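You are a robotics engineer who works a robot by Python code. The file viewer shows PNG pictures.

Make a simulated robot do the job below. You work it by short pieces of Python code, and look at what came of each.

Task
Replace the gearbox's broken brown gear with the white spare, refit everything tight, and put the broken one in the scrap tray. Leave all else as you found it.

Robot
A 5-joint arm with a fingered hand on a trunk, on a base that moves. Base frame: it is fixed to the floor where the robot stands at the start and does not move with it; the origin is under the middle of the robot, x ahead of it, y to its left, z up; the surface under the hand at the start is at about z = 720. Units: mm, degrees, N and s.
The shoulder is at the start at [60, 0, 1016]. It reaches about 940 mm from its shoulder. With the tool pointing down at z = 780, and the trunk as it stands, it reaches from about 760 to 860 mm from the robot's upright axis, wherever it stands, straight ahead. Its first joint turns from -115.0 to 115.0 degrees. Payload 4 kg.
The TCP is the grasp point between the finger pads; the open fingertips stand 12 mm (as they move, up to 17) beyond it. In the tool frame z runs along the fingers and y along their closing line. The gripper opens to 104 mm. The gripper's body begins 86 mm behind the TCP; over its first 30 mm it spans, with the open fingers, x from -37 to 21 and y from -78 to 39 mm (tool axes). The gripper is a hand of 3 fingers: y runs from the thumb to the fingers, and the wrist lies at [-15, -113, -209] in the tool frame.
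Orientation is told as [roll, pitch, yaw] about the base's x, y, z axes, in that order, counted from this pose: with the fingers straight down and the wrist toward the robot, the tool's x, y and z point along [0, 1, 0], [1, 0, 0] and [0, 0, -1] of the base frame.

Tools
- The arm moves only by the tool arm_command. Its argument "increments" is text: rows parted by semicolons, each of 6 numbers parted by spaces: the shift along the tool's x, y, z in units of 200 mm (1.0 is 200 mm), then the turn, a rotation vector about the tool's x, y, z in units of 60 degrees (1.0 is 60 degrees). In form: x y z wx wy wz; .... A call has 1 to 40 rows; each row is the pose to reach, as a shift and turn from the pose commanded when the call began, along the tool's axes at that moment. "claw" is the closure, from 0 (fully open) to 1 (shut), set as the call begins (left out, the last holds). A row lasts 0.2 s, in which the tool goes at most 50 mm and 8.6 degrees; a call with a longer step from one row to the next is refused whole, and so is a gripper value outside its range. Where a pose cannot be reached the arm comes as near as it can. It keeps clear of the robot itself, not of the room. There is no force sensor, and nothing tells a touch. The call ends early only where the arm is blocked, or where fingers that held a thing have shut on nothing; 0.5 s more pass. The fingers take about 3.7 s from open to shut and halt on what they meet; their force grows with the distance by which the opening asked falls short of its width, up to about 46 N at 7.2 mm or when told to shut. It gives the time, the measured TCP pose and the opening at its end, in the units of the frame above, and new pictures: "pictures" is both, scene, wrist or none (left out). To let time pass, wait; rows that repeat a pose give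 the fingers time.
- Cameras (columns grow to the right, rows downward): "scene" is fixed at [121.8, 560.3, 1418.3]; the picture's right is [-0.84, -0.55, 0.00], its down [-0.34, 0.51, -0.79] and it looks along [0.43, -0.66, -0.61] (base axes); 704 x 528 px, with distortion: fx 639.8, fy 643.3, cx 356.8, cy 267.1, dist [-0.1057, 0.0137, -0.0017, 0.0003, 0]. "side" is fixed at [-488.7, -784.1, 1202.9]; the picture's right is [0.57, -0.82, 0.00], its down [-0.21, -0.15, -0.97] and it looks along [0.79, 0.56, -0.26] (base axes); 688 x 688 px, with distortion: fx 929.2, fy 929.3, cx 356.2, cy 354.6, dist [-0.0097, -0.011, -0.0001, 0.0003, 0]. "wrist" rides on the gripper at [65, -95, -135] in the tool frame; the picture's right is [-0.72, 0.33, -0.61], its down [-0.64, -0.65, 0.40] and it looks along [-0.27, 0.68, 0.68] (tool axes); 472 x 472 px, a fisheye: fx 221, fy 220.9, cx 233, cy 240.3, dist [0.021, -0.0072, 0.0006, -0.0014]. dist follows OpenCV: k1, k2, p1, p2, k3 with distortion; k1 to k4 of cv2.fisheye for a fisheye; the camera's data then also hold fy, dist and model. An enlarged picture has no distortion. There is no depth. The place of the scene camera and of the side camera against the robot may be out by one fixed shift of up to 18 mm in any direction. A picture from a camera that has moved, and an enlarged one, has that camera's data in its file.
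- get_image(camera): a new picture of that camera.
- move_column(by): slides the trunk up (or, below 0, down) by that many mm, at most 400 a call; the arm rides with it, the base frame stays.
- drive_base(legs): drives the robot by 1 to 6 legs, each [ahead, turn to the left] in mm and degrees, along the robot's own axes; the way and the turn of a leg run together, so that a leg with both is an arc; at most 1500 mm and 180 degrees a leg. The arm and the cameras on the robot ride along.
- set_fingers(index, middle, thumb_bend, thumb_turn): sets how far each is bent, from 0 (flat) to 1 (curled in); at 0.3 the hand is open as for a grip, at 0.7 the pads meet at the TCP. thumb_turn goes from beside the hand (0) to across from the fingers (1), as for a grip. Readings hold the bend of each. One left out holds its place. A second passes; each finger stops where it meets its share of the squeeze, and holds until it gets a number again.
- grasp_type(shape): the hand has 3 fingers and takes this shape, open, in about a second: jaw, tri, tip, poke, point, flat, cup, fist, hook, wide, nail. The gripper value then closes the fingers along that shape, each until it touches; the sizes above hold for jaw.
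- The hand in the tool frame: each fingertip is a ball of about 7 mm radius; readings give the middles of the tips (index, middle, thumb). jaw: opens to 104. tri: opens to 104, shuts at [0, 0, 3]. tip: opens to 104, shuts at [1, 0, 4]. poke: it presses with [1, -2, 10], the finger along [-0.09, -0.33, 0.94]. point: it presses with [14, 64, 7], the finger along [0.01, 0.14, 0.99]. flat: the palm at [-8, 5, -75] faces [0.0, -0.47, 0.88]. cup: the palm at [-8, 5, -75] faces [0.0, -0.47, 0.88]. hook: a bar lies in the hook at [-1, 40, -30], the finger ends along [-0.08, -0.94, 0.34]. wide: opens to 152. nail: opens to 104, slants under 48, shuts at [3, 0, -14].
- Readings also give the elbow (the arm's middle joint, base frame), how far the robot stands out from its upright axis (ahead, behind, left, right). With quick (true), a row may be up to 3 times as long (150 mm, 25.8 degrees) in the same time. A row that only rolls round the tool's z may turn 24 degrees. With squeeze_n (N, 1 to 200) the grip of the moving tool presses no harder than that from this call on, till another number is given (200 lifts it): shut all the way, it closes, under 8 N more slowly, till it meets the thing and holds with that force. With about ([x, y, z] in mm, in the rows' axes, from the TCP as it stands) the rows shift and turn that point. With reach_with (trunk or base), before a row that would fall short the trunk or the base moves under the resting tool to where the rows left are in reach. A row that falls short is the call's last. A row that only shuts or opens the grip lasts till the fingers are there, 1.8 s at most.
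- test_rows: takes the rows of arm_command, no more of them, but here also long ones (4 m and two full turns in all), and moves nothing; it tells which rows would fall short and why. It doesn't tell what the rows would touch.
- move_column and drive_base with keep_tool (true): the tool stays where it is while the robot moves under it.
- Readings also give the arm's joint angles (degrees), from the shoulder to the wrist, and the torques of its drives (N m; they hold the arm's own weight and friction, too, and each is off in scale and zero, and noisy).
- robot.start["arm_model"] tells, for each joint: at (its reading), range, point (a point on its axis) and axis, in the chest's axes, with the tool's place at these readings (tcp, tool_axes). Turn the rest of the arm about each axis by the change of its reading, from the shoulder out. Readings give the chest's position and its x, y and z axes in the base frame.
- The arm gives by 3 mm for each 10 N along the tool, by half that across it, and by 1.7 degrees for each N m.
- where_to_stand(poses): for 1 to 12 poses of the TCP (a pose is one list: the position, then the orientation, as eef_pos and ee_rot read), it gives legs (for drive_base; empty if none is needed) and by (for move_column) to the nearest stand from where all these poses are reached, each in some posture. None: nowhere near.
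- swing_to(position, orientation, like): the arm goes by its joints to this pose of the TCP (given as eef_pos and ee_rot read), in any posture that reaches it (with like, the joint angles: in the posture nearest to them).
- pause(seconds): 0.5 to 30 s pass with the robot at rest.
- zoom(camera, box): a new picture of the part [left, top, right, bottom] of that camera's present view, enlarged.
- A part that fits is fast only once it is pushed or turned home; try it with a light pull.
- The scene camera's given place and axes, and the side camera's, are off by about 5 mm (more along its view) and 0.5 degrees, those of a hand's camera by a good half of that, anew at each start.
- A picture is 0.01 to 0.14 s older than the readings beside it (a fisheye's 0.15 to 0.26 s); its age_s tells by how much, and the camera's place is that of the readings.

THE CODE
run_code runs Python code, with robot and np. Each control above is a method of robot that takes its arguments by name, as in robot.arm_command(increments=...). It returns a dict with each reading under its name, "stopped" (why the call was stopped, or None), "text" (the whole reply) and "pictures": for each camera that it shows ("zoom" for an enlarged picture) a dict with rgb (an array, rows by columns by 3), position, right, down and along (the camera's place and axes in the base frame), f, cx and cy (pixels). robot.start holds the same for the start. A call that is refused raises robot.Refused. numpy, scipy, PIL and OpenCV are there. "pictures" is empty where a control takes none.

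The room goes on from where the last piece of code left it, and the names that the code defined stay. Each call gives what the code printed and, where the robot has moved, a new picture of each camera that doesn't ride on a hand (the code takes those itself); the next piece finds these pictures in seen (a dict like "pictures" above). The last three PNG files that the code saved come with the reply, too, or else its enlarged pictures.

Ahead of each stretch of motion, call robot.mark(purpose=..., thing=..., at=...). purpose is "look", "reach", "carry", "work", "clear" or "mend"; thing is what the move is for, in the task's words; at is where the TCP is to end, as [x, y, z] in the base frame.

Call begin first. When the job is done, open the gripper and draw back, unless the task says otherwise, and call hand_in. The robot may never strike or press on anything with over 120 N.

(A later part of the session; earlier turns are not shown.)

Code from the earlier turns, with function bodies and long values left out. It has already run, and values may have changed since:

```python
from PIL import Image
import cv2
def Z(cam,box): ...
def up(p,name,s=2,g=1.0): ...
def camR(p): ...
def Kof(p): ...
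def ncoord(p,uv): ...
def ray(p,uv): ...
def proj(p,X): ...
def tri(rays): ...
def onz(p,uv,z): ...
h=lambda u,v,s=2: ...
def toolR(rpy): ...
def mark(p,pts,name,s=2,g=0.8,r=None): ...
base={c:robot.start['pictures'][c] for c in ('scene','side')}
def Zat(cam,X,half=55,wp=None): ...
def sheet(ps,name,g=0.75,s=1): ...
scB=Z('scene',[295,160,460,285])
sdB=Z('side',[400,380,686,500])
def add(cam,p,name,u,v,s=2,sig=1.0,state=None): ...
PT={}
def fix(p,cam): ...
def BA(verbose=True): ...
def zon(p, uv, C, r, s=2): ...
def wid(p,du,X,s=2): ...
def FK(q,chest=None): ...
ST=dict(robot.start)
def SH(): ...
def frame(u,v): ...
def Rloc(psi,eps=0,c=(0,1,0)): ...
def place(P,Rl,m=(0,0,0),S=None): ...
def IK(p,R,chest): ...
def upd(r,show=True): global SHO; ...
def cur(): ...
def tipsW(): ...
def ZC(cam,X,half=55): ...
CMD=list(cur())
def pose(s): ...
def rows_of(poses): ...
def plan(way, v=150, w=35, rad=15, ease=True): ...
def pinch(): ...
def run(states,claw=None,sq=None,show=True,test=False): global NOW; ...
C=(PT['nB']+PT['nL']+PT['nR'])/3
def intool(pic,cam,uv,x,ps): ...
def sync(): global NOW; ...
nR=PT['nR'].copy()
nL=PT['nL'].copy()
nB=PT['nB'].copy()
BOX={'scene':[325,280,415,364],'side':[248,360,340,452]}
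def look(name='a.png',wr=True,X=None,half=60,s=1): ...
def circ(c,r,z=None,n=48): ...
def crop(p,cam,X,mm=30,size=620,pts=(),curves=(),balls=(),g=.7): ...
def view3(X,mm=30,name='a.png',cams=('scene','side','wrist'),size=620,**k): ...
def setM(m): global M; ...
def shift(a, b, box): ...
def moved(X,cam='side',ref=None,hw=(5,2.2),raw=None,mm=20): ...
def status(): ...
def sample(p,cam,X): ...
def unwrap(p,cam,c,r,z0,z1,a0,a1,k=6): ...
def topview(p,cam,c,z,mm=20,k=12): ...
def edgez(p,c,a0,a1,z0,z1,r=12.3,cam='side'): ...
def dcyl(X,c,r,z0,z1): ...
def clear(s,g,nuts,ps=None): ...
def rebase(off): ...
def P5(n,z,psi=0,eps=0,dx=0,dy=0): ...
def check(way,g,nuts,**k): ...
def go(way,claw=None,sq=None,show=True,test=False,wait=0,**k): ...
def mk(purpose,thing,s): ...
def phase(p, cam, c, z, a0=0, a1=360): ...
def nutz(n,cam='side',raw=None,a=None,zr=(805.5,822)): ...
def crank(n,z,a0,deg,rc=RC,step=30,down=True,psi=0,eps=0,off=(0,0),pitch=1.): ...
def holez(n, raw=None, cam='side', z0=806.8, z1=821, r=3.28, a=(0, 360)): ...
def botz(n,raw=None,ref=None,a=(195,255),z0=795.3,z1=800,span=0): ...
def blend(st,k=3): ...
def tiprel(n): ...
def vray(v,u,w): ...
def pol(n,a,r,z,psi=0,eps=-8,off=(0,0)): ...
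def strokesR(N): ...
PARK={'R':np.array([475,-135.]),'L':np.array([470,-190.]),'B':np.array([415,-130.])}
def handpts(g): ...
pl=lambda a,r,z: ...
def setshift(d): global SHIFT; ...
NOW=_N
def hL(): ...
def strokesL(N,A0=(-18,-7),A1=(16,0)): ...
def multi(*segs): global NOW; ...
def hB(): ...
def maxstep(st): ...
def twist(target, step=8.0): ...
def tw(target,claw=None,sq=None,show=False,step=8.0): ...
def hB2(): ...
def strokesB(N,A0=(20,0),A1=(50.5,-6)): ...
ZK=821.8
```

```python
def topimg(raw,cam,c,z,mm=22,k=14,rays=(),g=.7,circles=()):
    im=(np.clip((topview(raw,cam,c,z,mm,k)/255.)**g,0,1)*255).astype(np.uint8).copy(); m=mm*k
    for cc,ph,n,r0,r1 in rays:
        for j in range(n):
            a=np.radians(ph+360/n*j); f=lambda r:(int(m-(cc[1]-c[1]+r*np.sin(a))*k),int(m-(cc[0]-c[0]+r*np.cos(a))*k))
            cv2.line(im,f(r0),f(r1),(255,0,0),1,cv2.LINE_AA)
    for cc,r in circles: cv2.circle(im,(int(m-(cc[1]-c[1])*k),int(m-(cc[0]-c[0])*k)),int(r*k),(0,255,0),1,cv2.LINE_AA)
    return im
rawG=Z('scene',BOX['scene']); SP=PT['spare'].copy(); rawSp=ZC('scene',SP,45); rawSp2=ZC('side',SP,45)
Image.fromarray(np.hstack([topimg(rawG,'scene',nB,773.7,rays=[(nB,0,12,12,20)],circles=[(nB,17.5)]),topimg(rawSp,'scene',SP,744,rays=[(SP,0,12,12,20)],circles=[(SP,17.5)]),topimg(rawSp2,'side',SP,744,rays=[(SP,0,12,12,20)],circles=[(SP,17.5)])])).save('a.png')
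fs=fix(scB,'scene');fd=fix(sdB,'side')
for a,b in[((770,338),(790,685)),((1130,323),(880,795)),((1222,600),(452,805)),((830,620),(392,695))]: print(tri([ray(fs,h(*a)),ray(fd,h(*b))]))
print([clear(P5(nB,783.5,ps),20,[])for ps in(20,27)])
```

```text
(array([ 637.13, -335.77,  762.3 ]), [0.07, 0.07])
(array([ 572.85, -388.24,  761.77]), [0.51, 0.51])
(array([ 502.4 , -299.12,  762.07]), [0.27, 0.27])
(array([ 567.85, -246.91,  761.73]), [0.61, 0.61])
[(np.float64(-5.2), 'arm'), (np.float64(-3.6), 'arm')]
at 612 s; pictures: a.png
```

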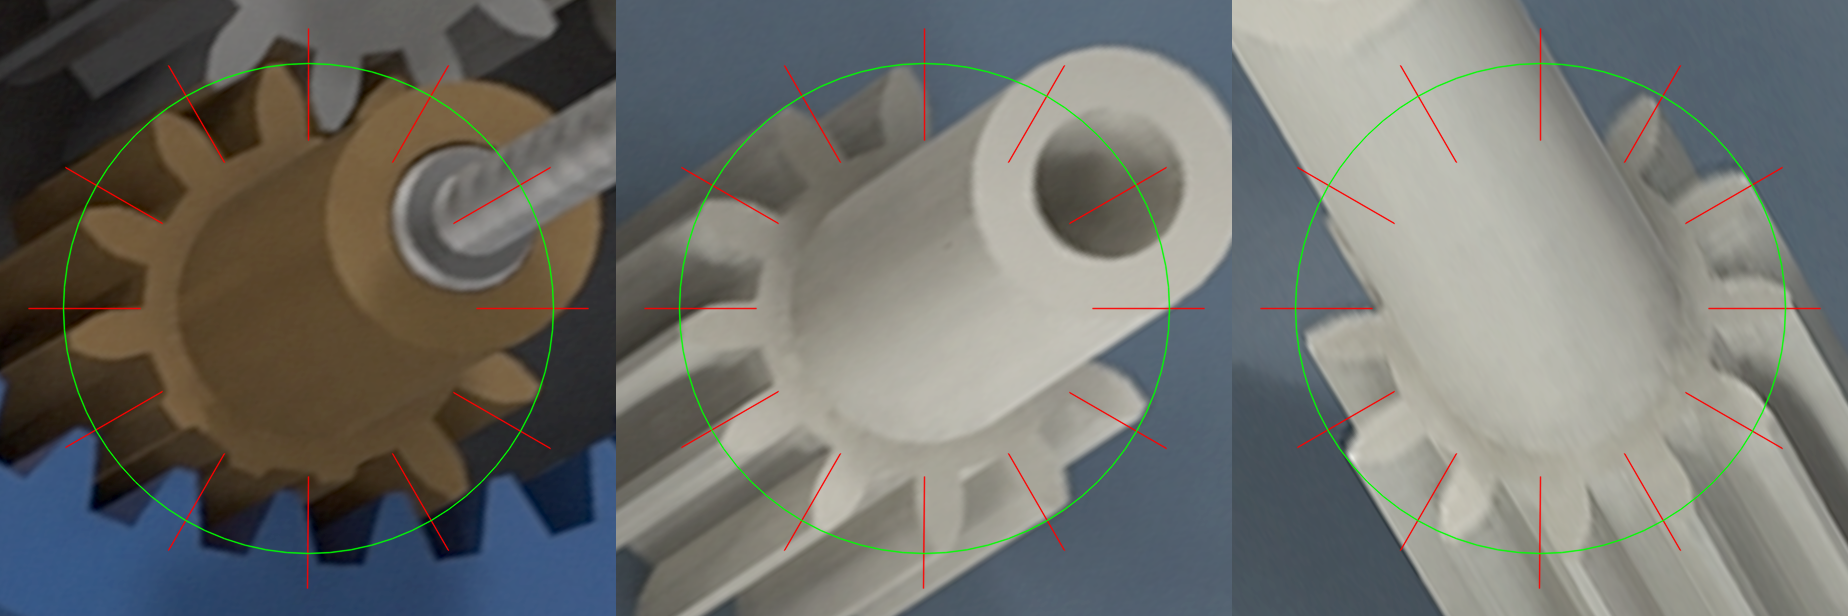

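```python
ZG=783.2
go([P5(nB,ZG,27)],v=50)
V=view3([*nB[:2],785],mm=34,balls=tipsW()[[0,2]])
```

```text
t 612.9 stop None err [ 1.83 -1.91  1.71] [-0.06 -0.15 -0.11] w 23.7 pinch [434.69  -3.1  785.48] tips [-0.9, 20.2, 3.7] [-0.3, -20.3, 2.7] tq [0.17, -12.36, -4.5, -0.6, -0.13]
at 613 s; pictures: scene, side, a.png
```

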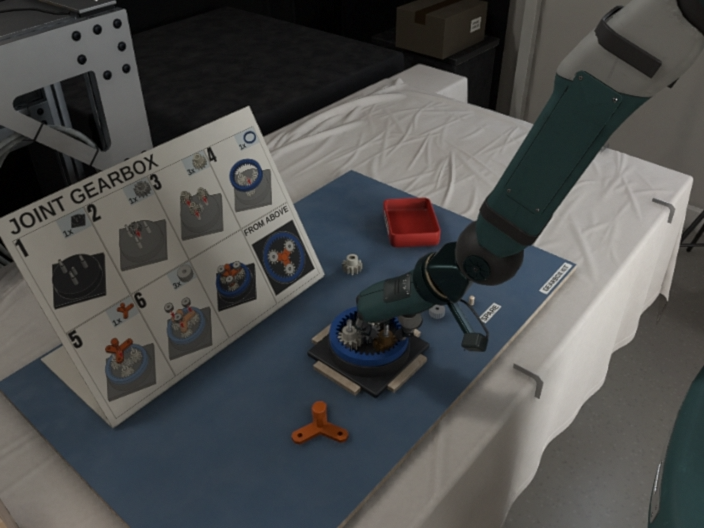

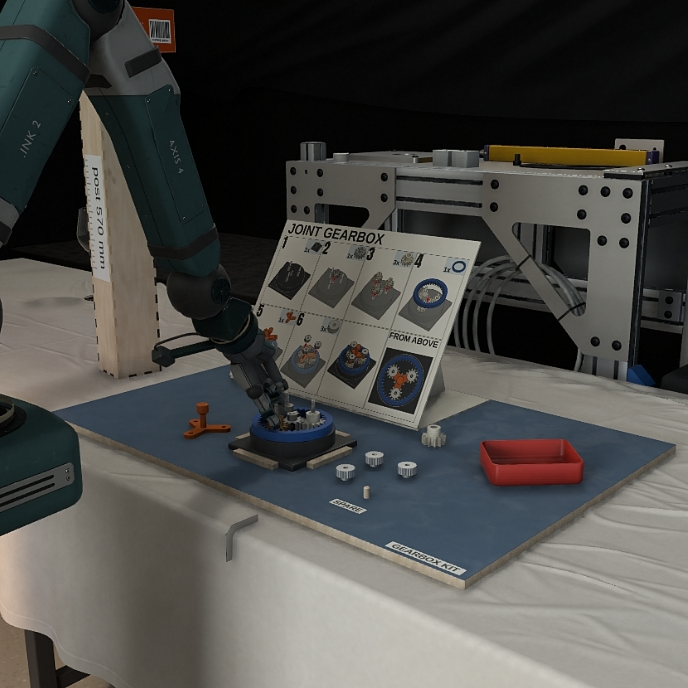

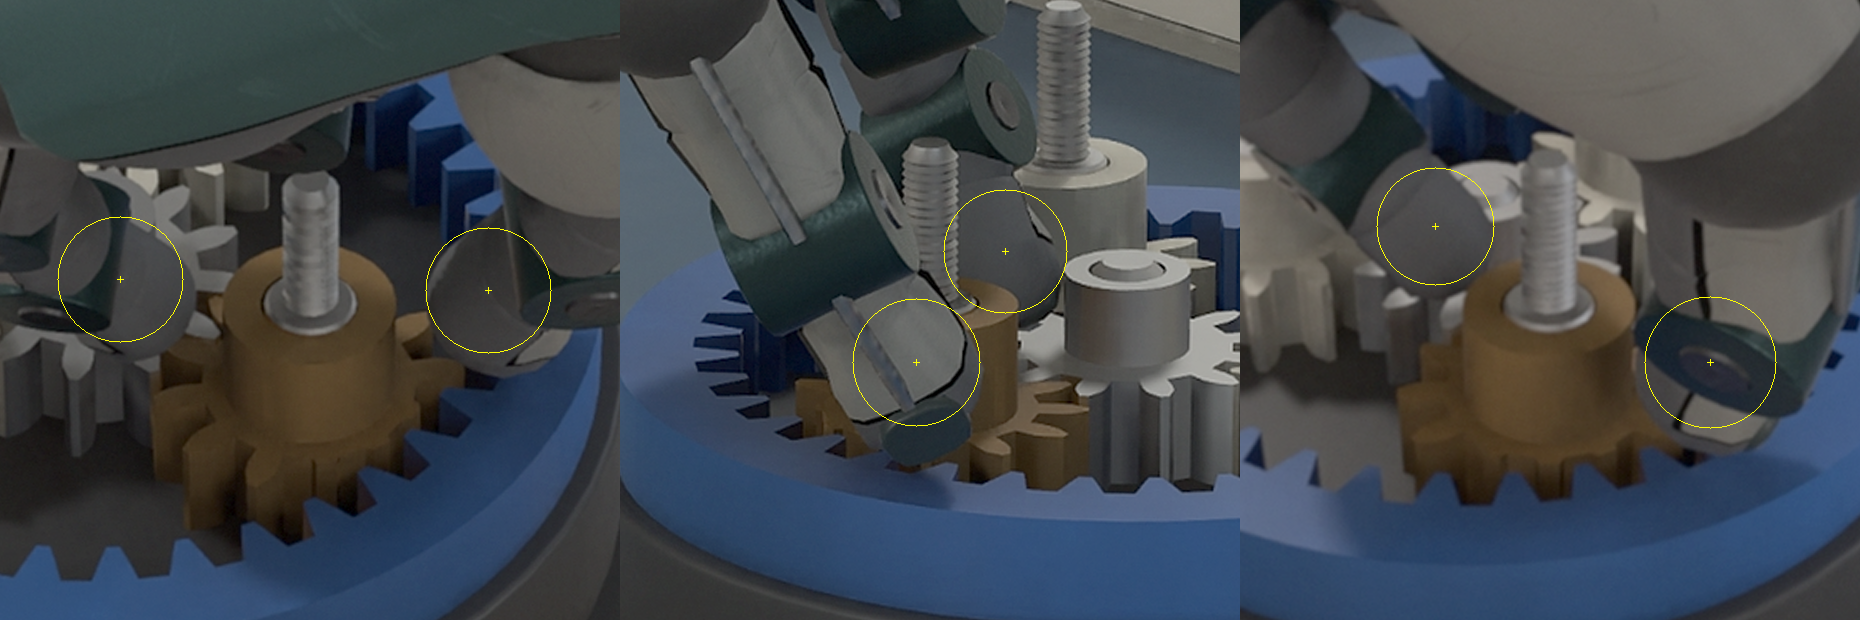

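```python
_run=run; ERR=[]
def fkerr():
    p,R=FK(ST['joint angles']); p=np.array(ST['chest axes']).T@p+ST['chest position']; return p-CMD[0]
def run(states,claw=None,sq=None,show=True,test=False):
    r=_run(states,claw,sq,show,test)
    if not test:
        ERR.append((cur()[0]-CMD[0],fkerr()))
        if show: print('   fk',ERR[-1][1])
    return r
print(fkerr())
rebase([0.8,-1.4,0.7])
go([P5(nB,ZG,27)],v=20)
mk('carry','broken brown gear',P5([570,-317.5],757,27))
go([P5(nB,ZG+8,27)],claw=1,sq=9,wait=1,v=15)
V=view3([*nB[:2],788],mm=34,balls=tipsW()[[0,2]])
```

```text
[ 0.68 -3.06  2.2 ]
t 613.4 stop None err [ 0.23 -0.51 -0.39] [-0.06 -0.15 -0.11] w 23.7 pinch [433.09  -1.7  783.38] tips [-0.9, 20.2, 3.7] [-0.3, -20.3, 2.7] tq [-0.21, -11.61, -4.67, -0.45, -0.11]
   fk [-1.06 -2.09  0.33]
t 615.5 stop None err [-0.17 -0.21  1.51] [ 0.07 -0.19 -0.01] w 16.5 pinch [432.35  -0.94 793.2 ] tips [-0.6, 14.9, 4.1] [0.5, -15.2, 2.0] tq [0.26, -11.22, -4.7, -0.44, -0.17]
   fk [-0.58 -0.47  1.1 ]
at 616 s; pictures: scene, side, a.png
```

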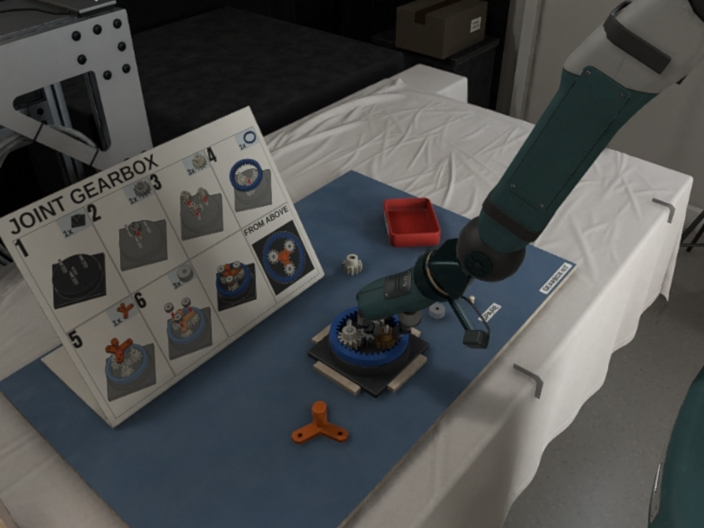

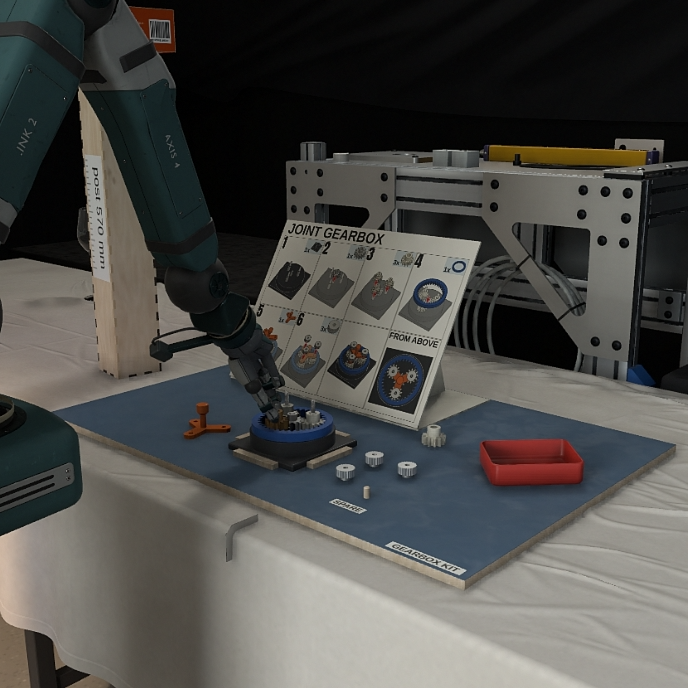

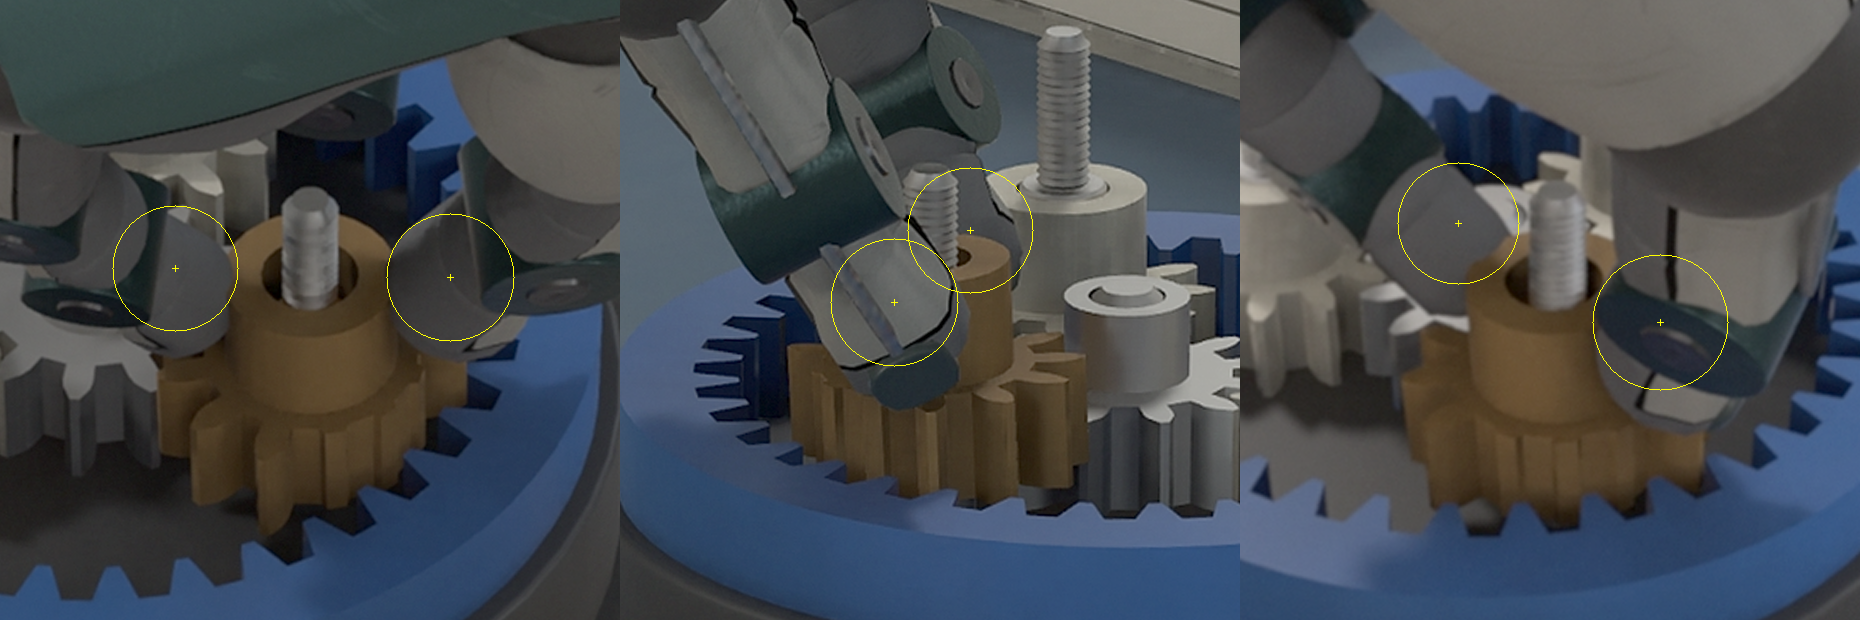

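```python
TR=np.array([570,-317.5])
run(multi(([P5(nB,ZG+27,27,dy=-.3)],dict(v=30,ease=False)),([P5(nB,ZG+50,27,dy=-.3)],dict(v=55,ease=False)),([P5(nB,ZG+66,27,dy=-.3),P5(TR,840,27),P5(TR,763,27)],dict(v=150,rad=30))))
V=view3([*TR,755],mm=45,curves=[circ([*TR,734.5],17.5),circ([*TR,765],9.5)])
```

```text
t 621.1 stop None err [-1.1  -0.54  1.21] [-0.22 -0.1   0.12] w 13.7 pinch [ 568.51 -318.01  764.3 ] tips [0.8, 14.1, 4.0] [0.0, -15.1, 2.6] tq [-0.01, -19.83, -6.72, -0.66, -0.16]
   fk [-0.57 -0.83  1.07]
at 621 s; pictures: scene, side, a.png
```

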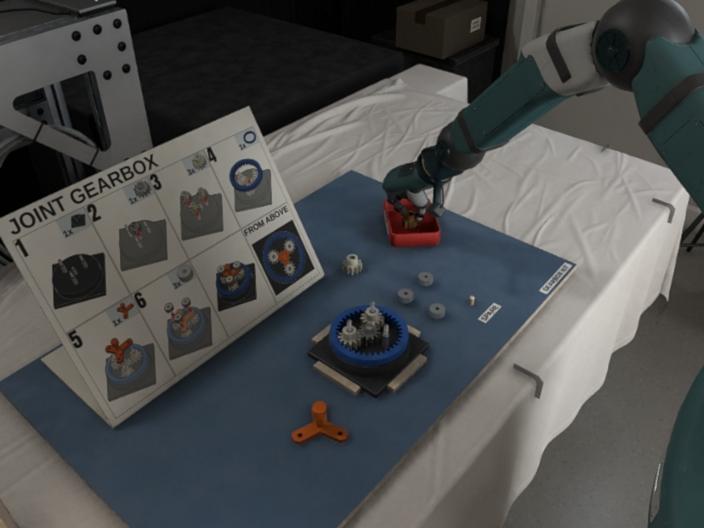

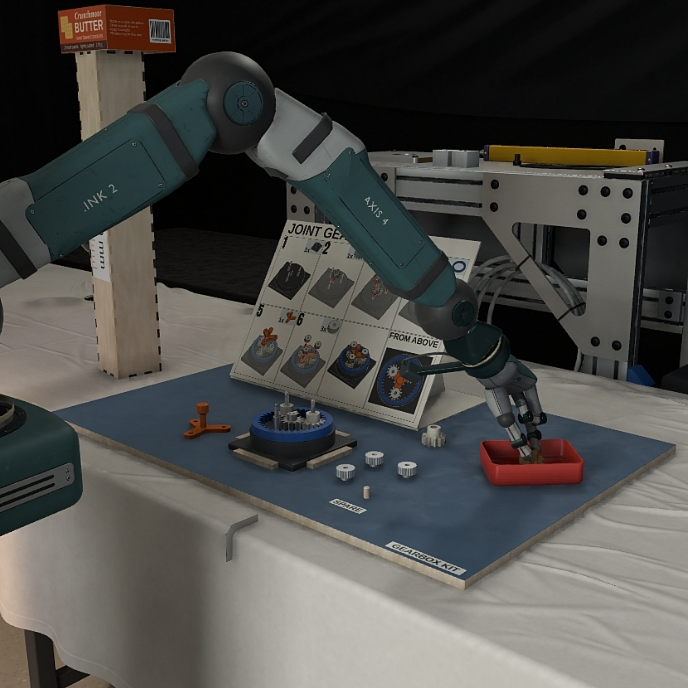

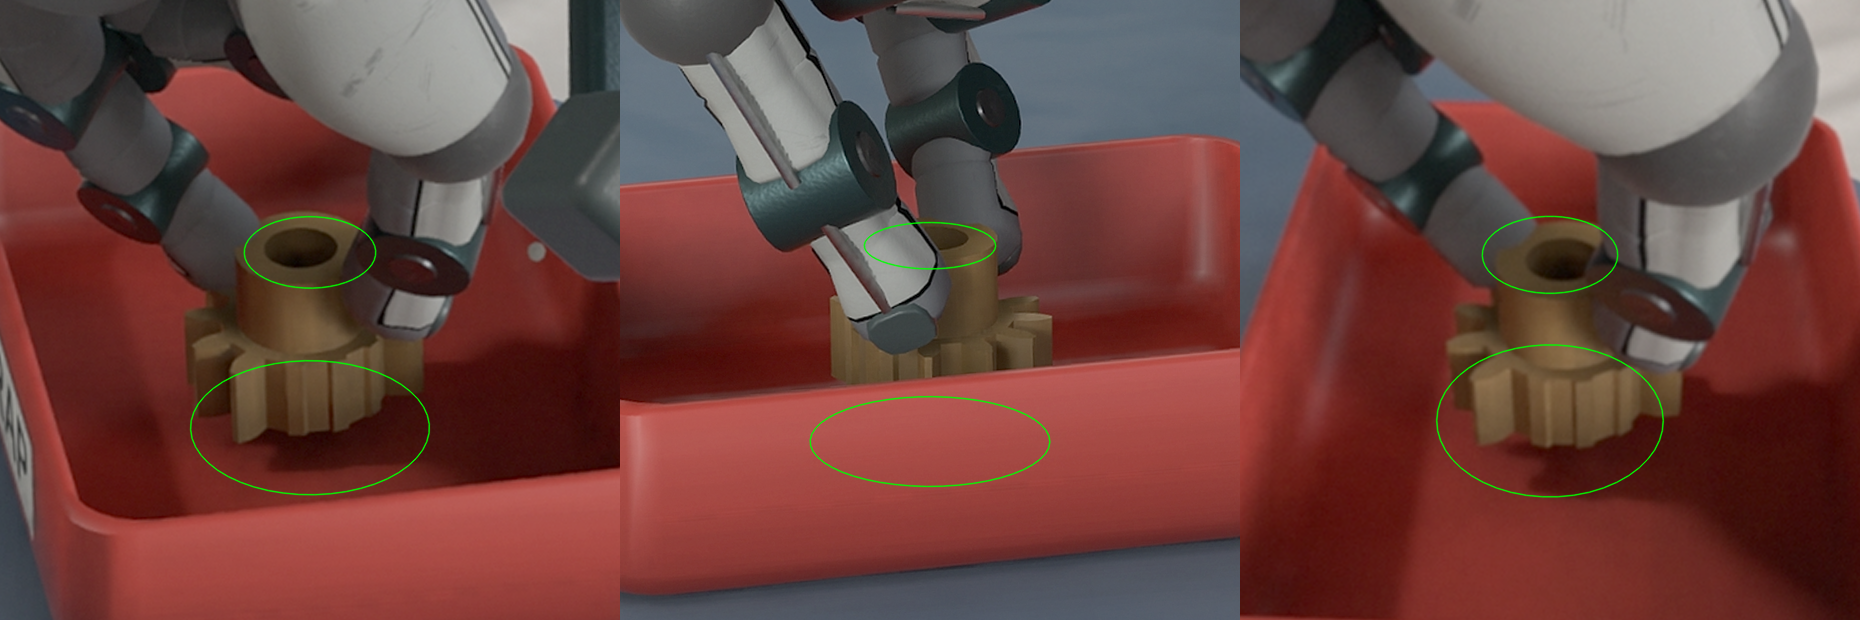

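```python
go([P5(TR,755.6,27)],v=22)
rawG=Z('scene',BOX['scene']); rawG2=Z('side',BOX['side'])
Image.fromarray(np.hstack([topimg(rawG,'scene',nB,773.6,rays=[(nB,0,12,12,20)],circles=[(nB,17.5)]),topimg(rawG,'scene',C,773.6,mm=61.6,k=5,circles=[(C,56.6),(C,48)])])).save('a.png')
sheet([rawG,rawG2],'b.png')
```

```text
t 622.1 stop None err [-0.3  -1.64  1.21] [-0.22 -0.1   0.12] w 13.7 pinch [ 568.46 -319.11  756.41] tips [1.2, 12.4, 4.9] [0.0, -15.1, 2.6] tq [0.51, -17.78, -5.31, -0.17, -0.16]
   fk [-1.47 -1.61  2.49]
at 622 s; pictures: scene, side, a.png, b.png
```

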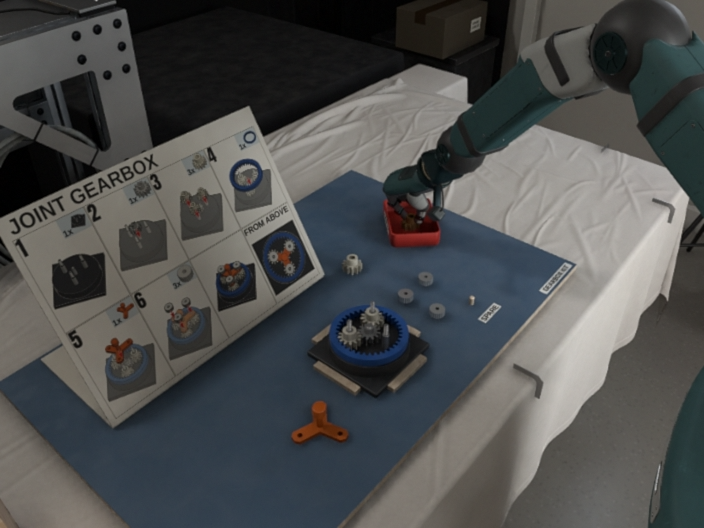

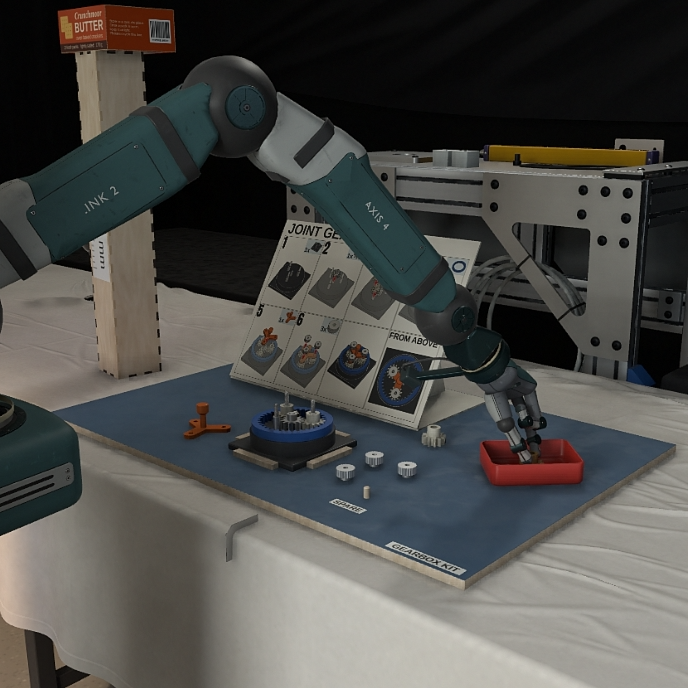

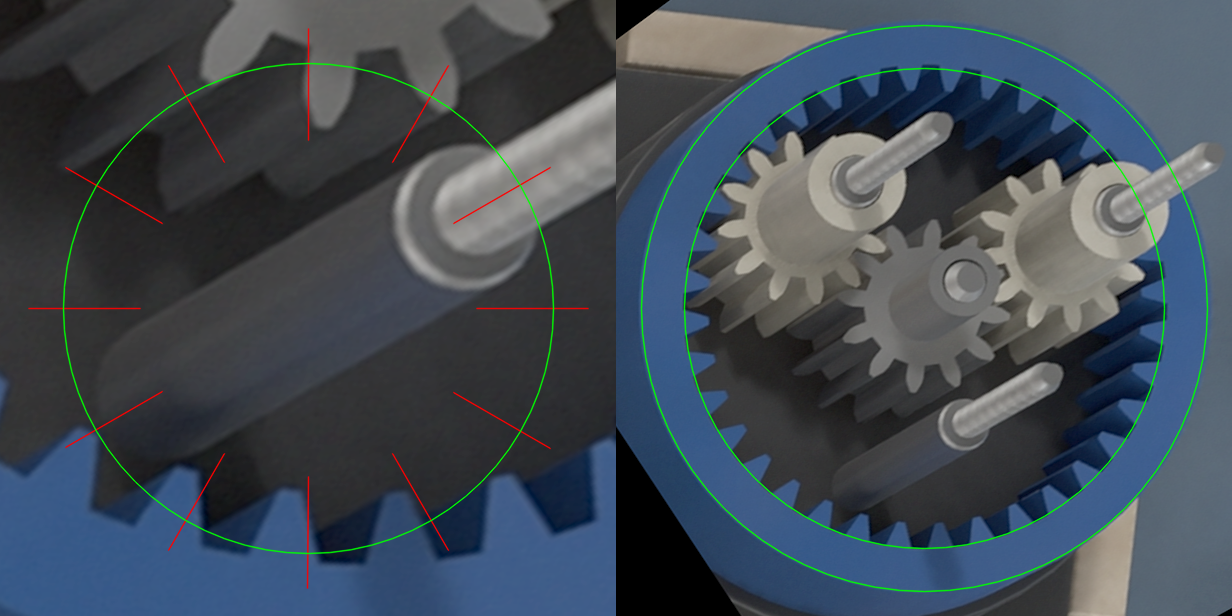

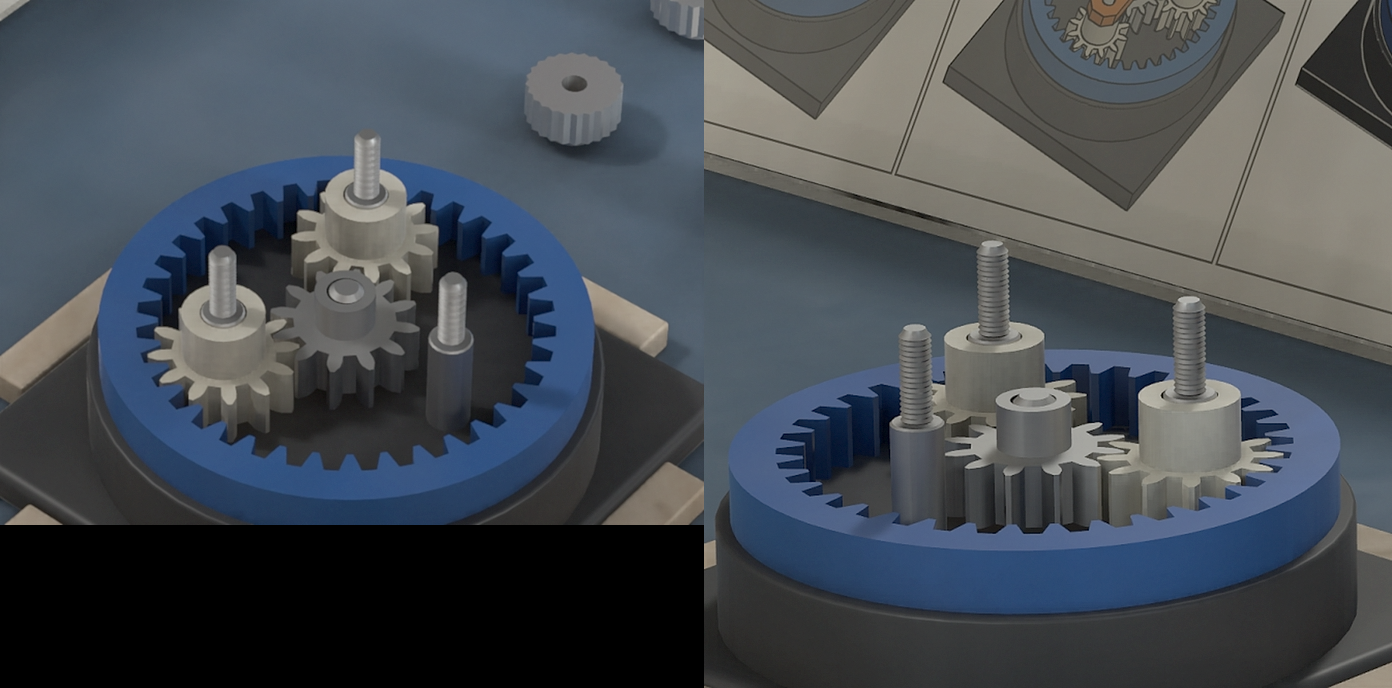

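```python
PS=31
p,R=pose(P5(SP,753.5,PS)); print('cam',p+R@[65,-95,-135],'mcp',p+R@[13,25,-78],clear(P5(SP,753.5,PS),20,[]))
mk('reach','white spare gear',P5(SP,753.5,PS))
run(np.vstack([[NOW],multi(([P5(TR,800,27),P5(SP,797,PS),P5(SP,772,PS)],dict(v=130,rad=22)),([P5(SP,753.4,PS)],dict(v=45)))]),claw=.765)
V=view3([*SP[:2],755],mm=34,balls=tipsW()[[0,2]],curves=[circ(SP,9.5)])
```

```text
cam [466.24 -71.71 847.65] mcp [ 602.77 -102.83  820.37] (np.float64(14.5), 'mat')
t 626.4 stop None err [-1.75 -1.4  -0.01] [-0.2  -0.28 -0.08] w 23.8 pinch [ 592.18 -157.26  753.03] tips [1.3, 19.4, 3.9] [0.7, -19.3, 3.1] tq [0.07, -18.47, -5.98, -0.68, -0.14]
   fk [-1.78 -1.69  1.39]
at 626 s; pictures: scene, side, a.png
```

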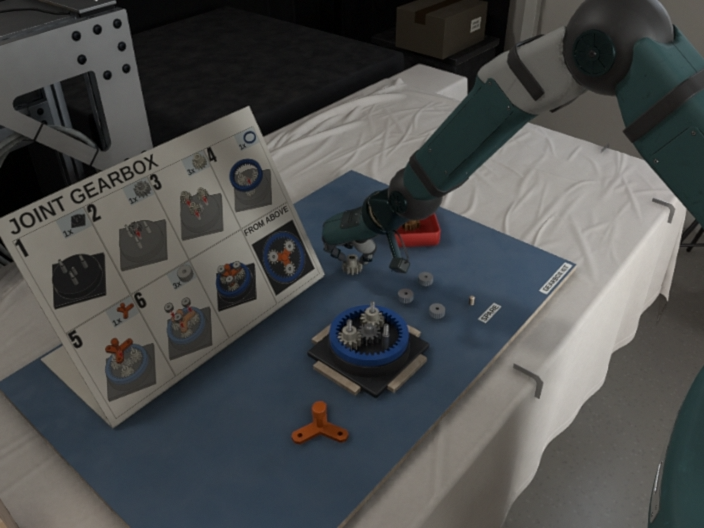

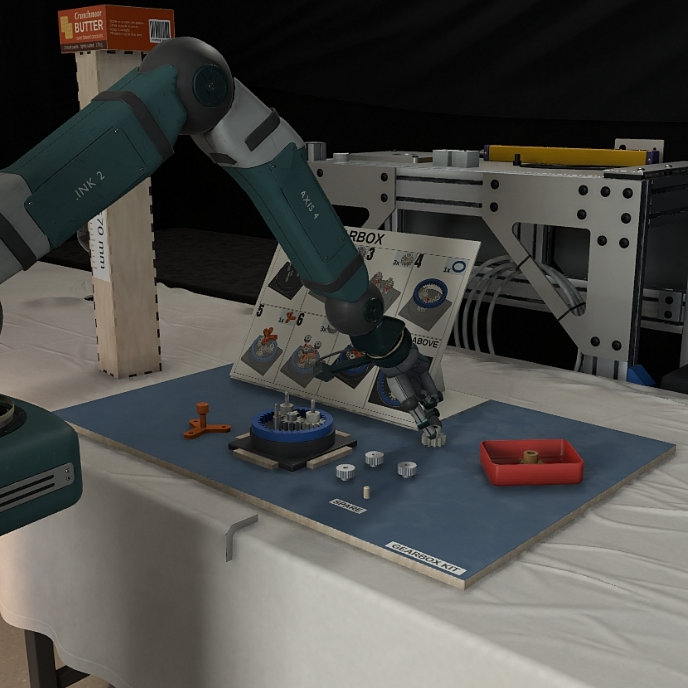

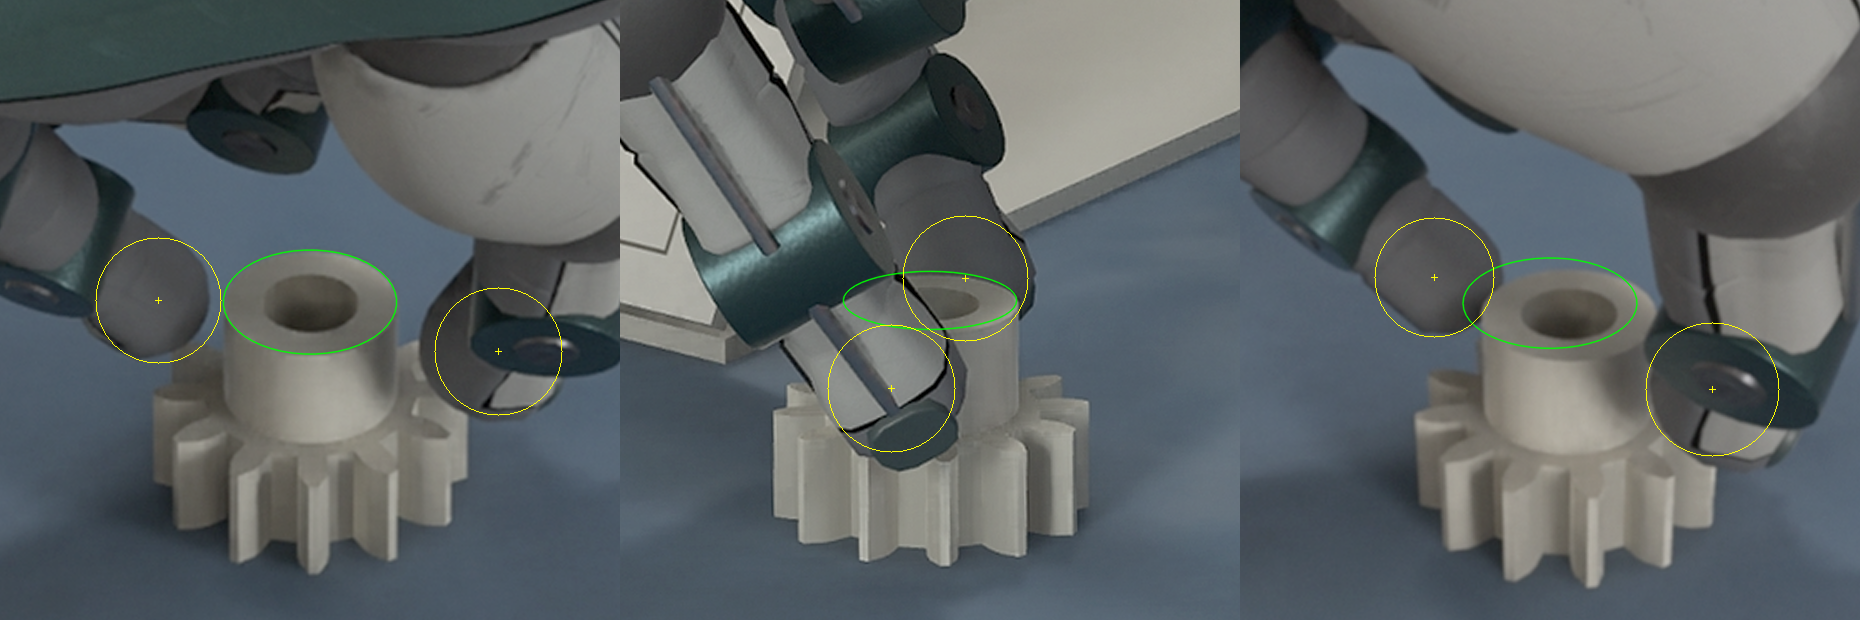

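```python
go([P5(SP,752.7,PS,dx=.4)],v=20,show=False)
mk('carry','white spare gear',P5(nB,783,22))
run(np.vstack([[NOW],multi(([P5(SP,762,PS,dx=.4)],dict(v=30,ease=False)),([P5(SP,845,PS,dx=-15),P5(nB,848,PS),P5(nB,829,PS)],dict(v=120,rad=25)))]),claw=1,sq=9)
V=view3([*nB[:2],815],mm=34,curves=[circ(nB,9.5,832.4),circ(nB,17.5,820.3),circ(nB,17.5,808.3)])
```

```text
t 632.3 stop None err [-2.08 -0.39  0.69] [-0.1  -0.18 -0.06] w 12.7 pinch [429.51  -1.11 829.62] tips [1.1, 13.4, 3.3] [0.2, -15.3, 3.4] tq [0.61, -10.18, -5.52, -0.71, -0.18]
   fk [-1.83 -0.86  0.73]
at 632 s; pictures: scene, side, a.png
```

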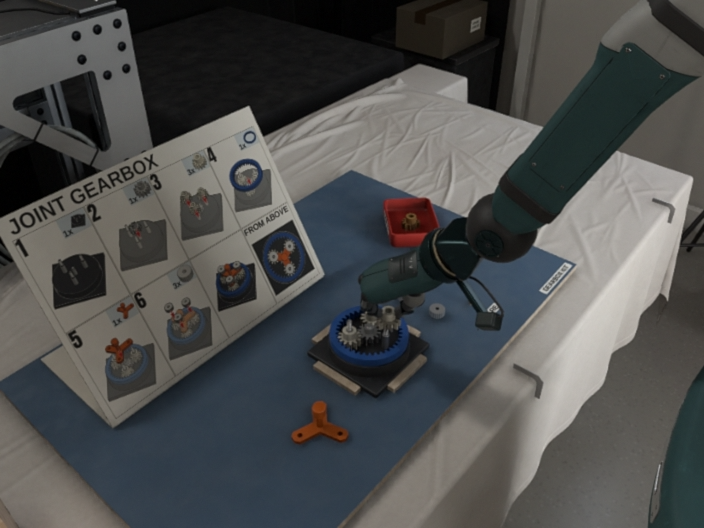

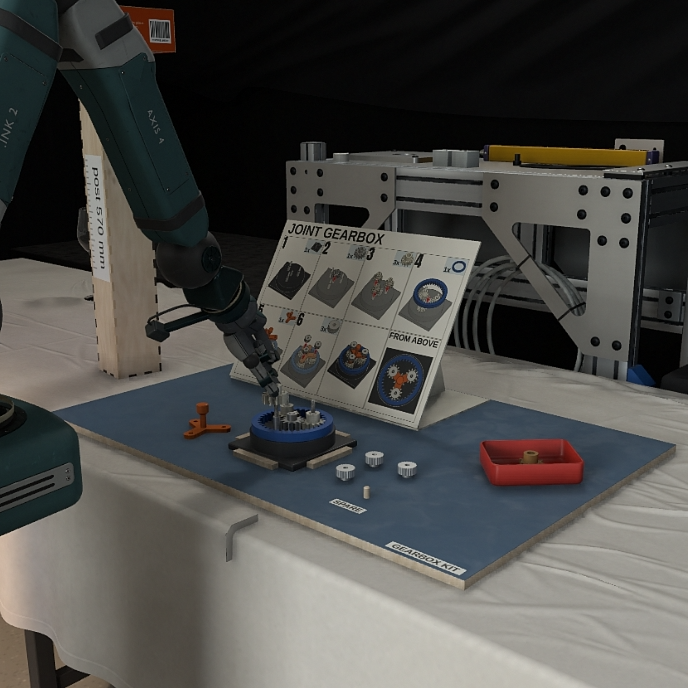

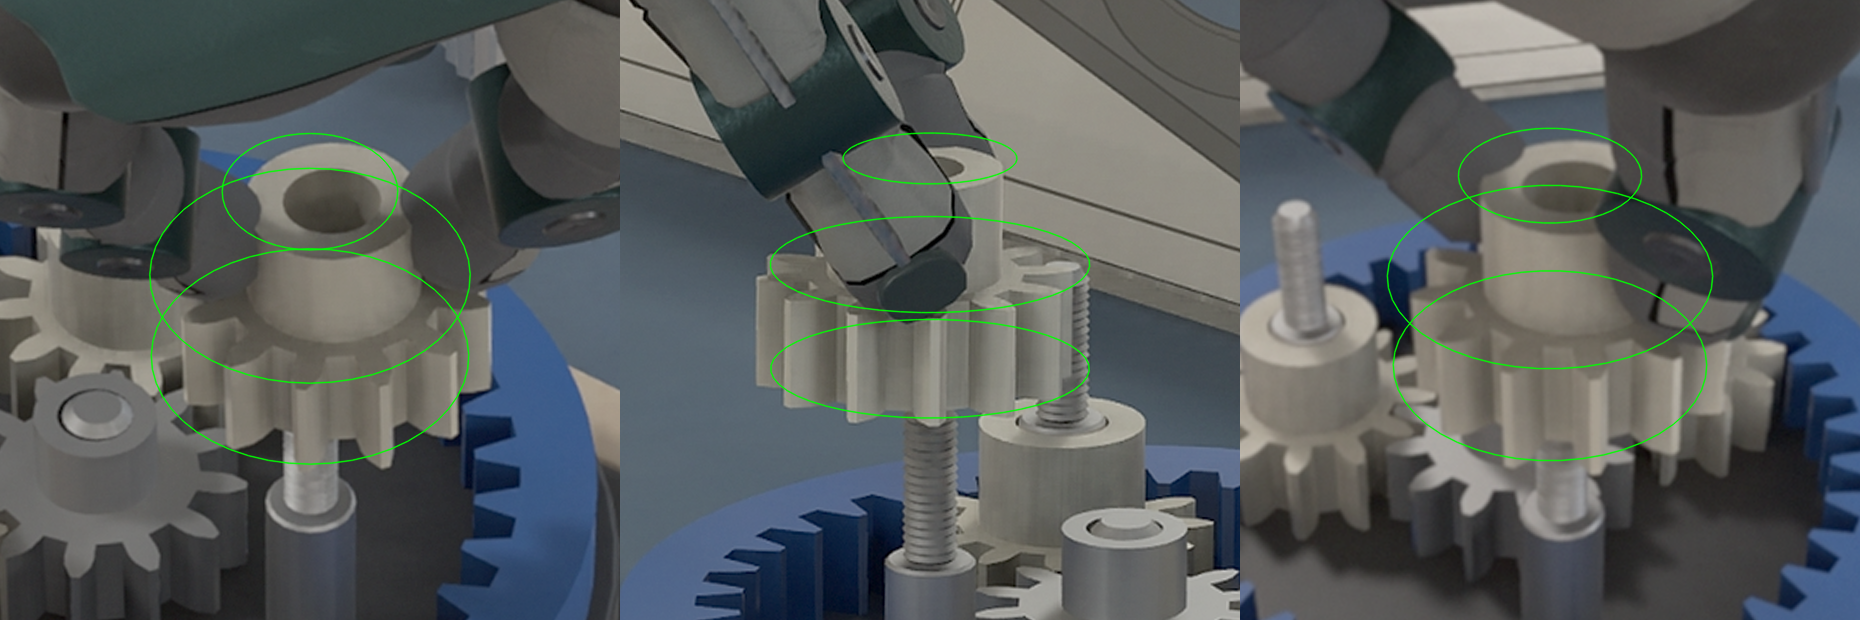

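```python
def lat2xy(X,a,b):
    rows=[]
    for cam in('scene','side'):
        d=np.array(X[:2])-fix(base[cam],cam)['position'][:2]; d/=np.linalg.norm(d); rows.append([d[1],-d[0]])
    return np.linalg.solve(rows,[a,b])
def gearcurves(c,zb,ph):
    cs=[circ(c,9.45,zb+24.1),circ(c,5.3,zb+24.1)]
    for j in range(12):
        a=np.radians(ph+30*j); x,y=c[0]+17.3*np.cos(a),c[1]+17.3*np.sin(a); cs.append(np.array([[x,y,zb],[x,y,zb+12],[c[0]+13*np.cos(a),c[1]+13*np.sin(a),zb+12]]))
    return cs
go([P5(nB,828,PS,1.6,dx=2.6,dy=.2),P5(nB,810,PS,1.6,dx=2.6,dy=.2)],v=22,rad=1)
V=view3([*nB[:2],797],mm=30,curves=gearcurves(nB,788.6,9.5),cams=('scene','side'),size=800)
```

```text
t 634.0 stop None err [-3.17 -0.79  0.11] [ 0.01  0.48 -0.07] w 13.9 pinch [431.08  -0.89 809.81] tips [1.1, 13.4, 3.3] [0.9, -14.7, 3.5] tq [0.21, -11.05, -5.07, -0.71, -0.16]
   fk [-2.33 -0.95  0.85]
at 634 s; pictures: scene, side, a.png
```

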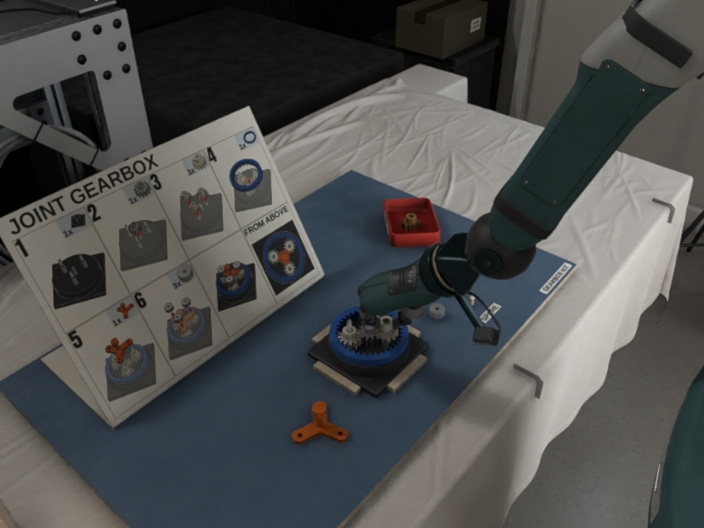

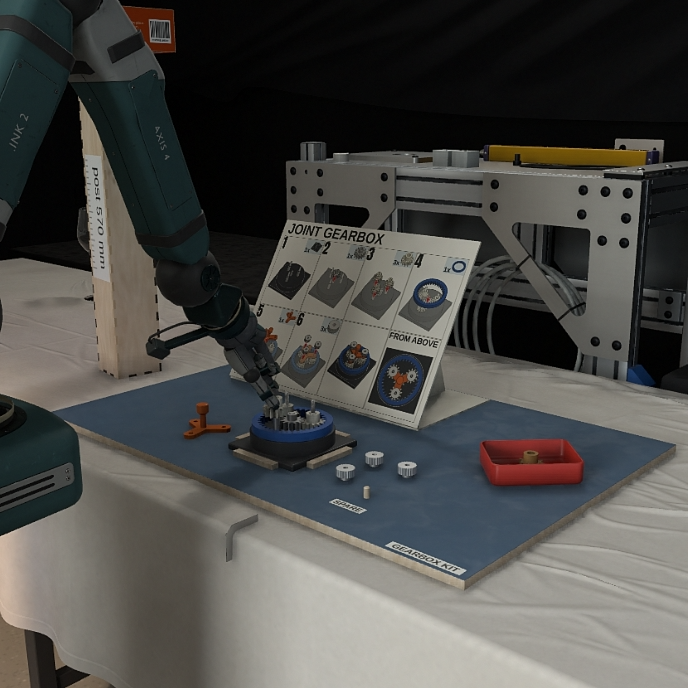

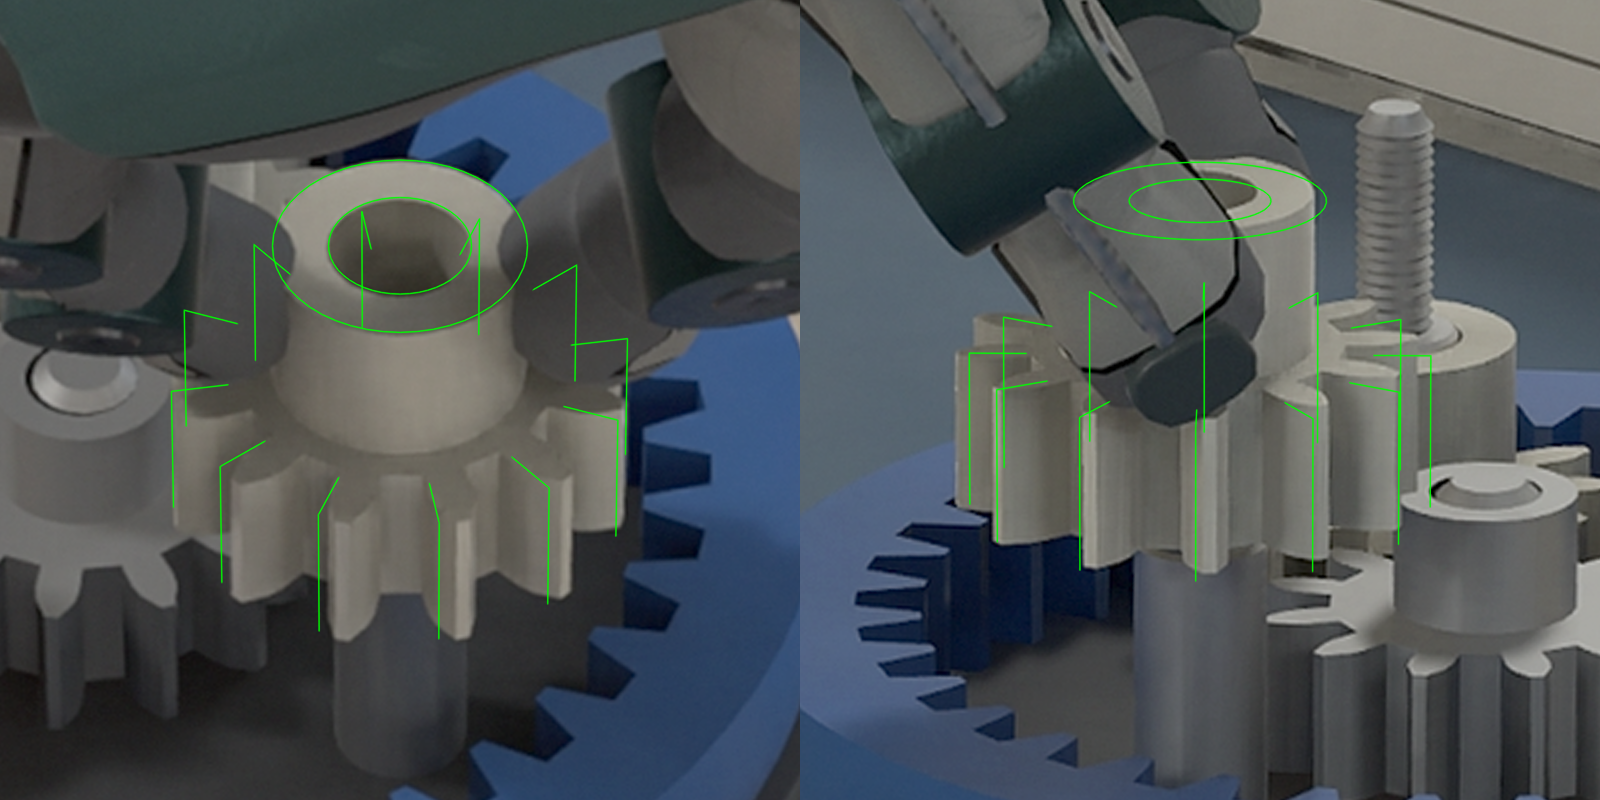

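```python
o=dict(dx=3.05,dy=-.6)
go([P5(nB,809.5,PS,1.6,**o),P5(nB,801,PS,1.6,**o),P5(nB,796.5,PS-5.7,1.6,**o)],v=14,w=14,rad=.5)
V=view3([*nB[:2],785],mm=30,curves=gearcurves(nB,775.3,9.5),cams=('scene','side'),size=800)
```

```text
t 636.5 stop None err [-1.1  -0.34 -0.11] [-0.21  0.23  0.36] w 13.9 pinch [433.63  -1.15 796.16] tips [1.1, 13.4, 3.3] [0.9, -14.7, 3.5] tq [-0.54, -12.02, -4.96, -0.8, -0.08]
   fk [-1.41 -0.98  1.81]
at 636 s; pictures: scene, side, a.png
```

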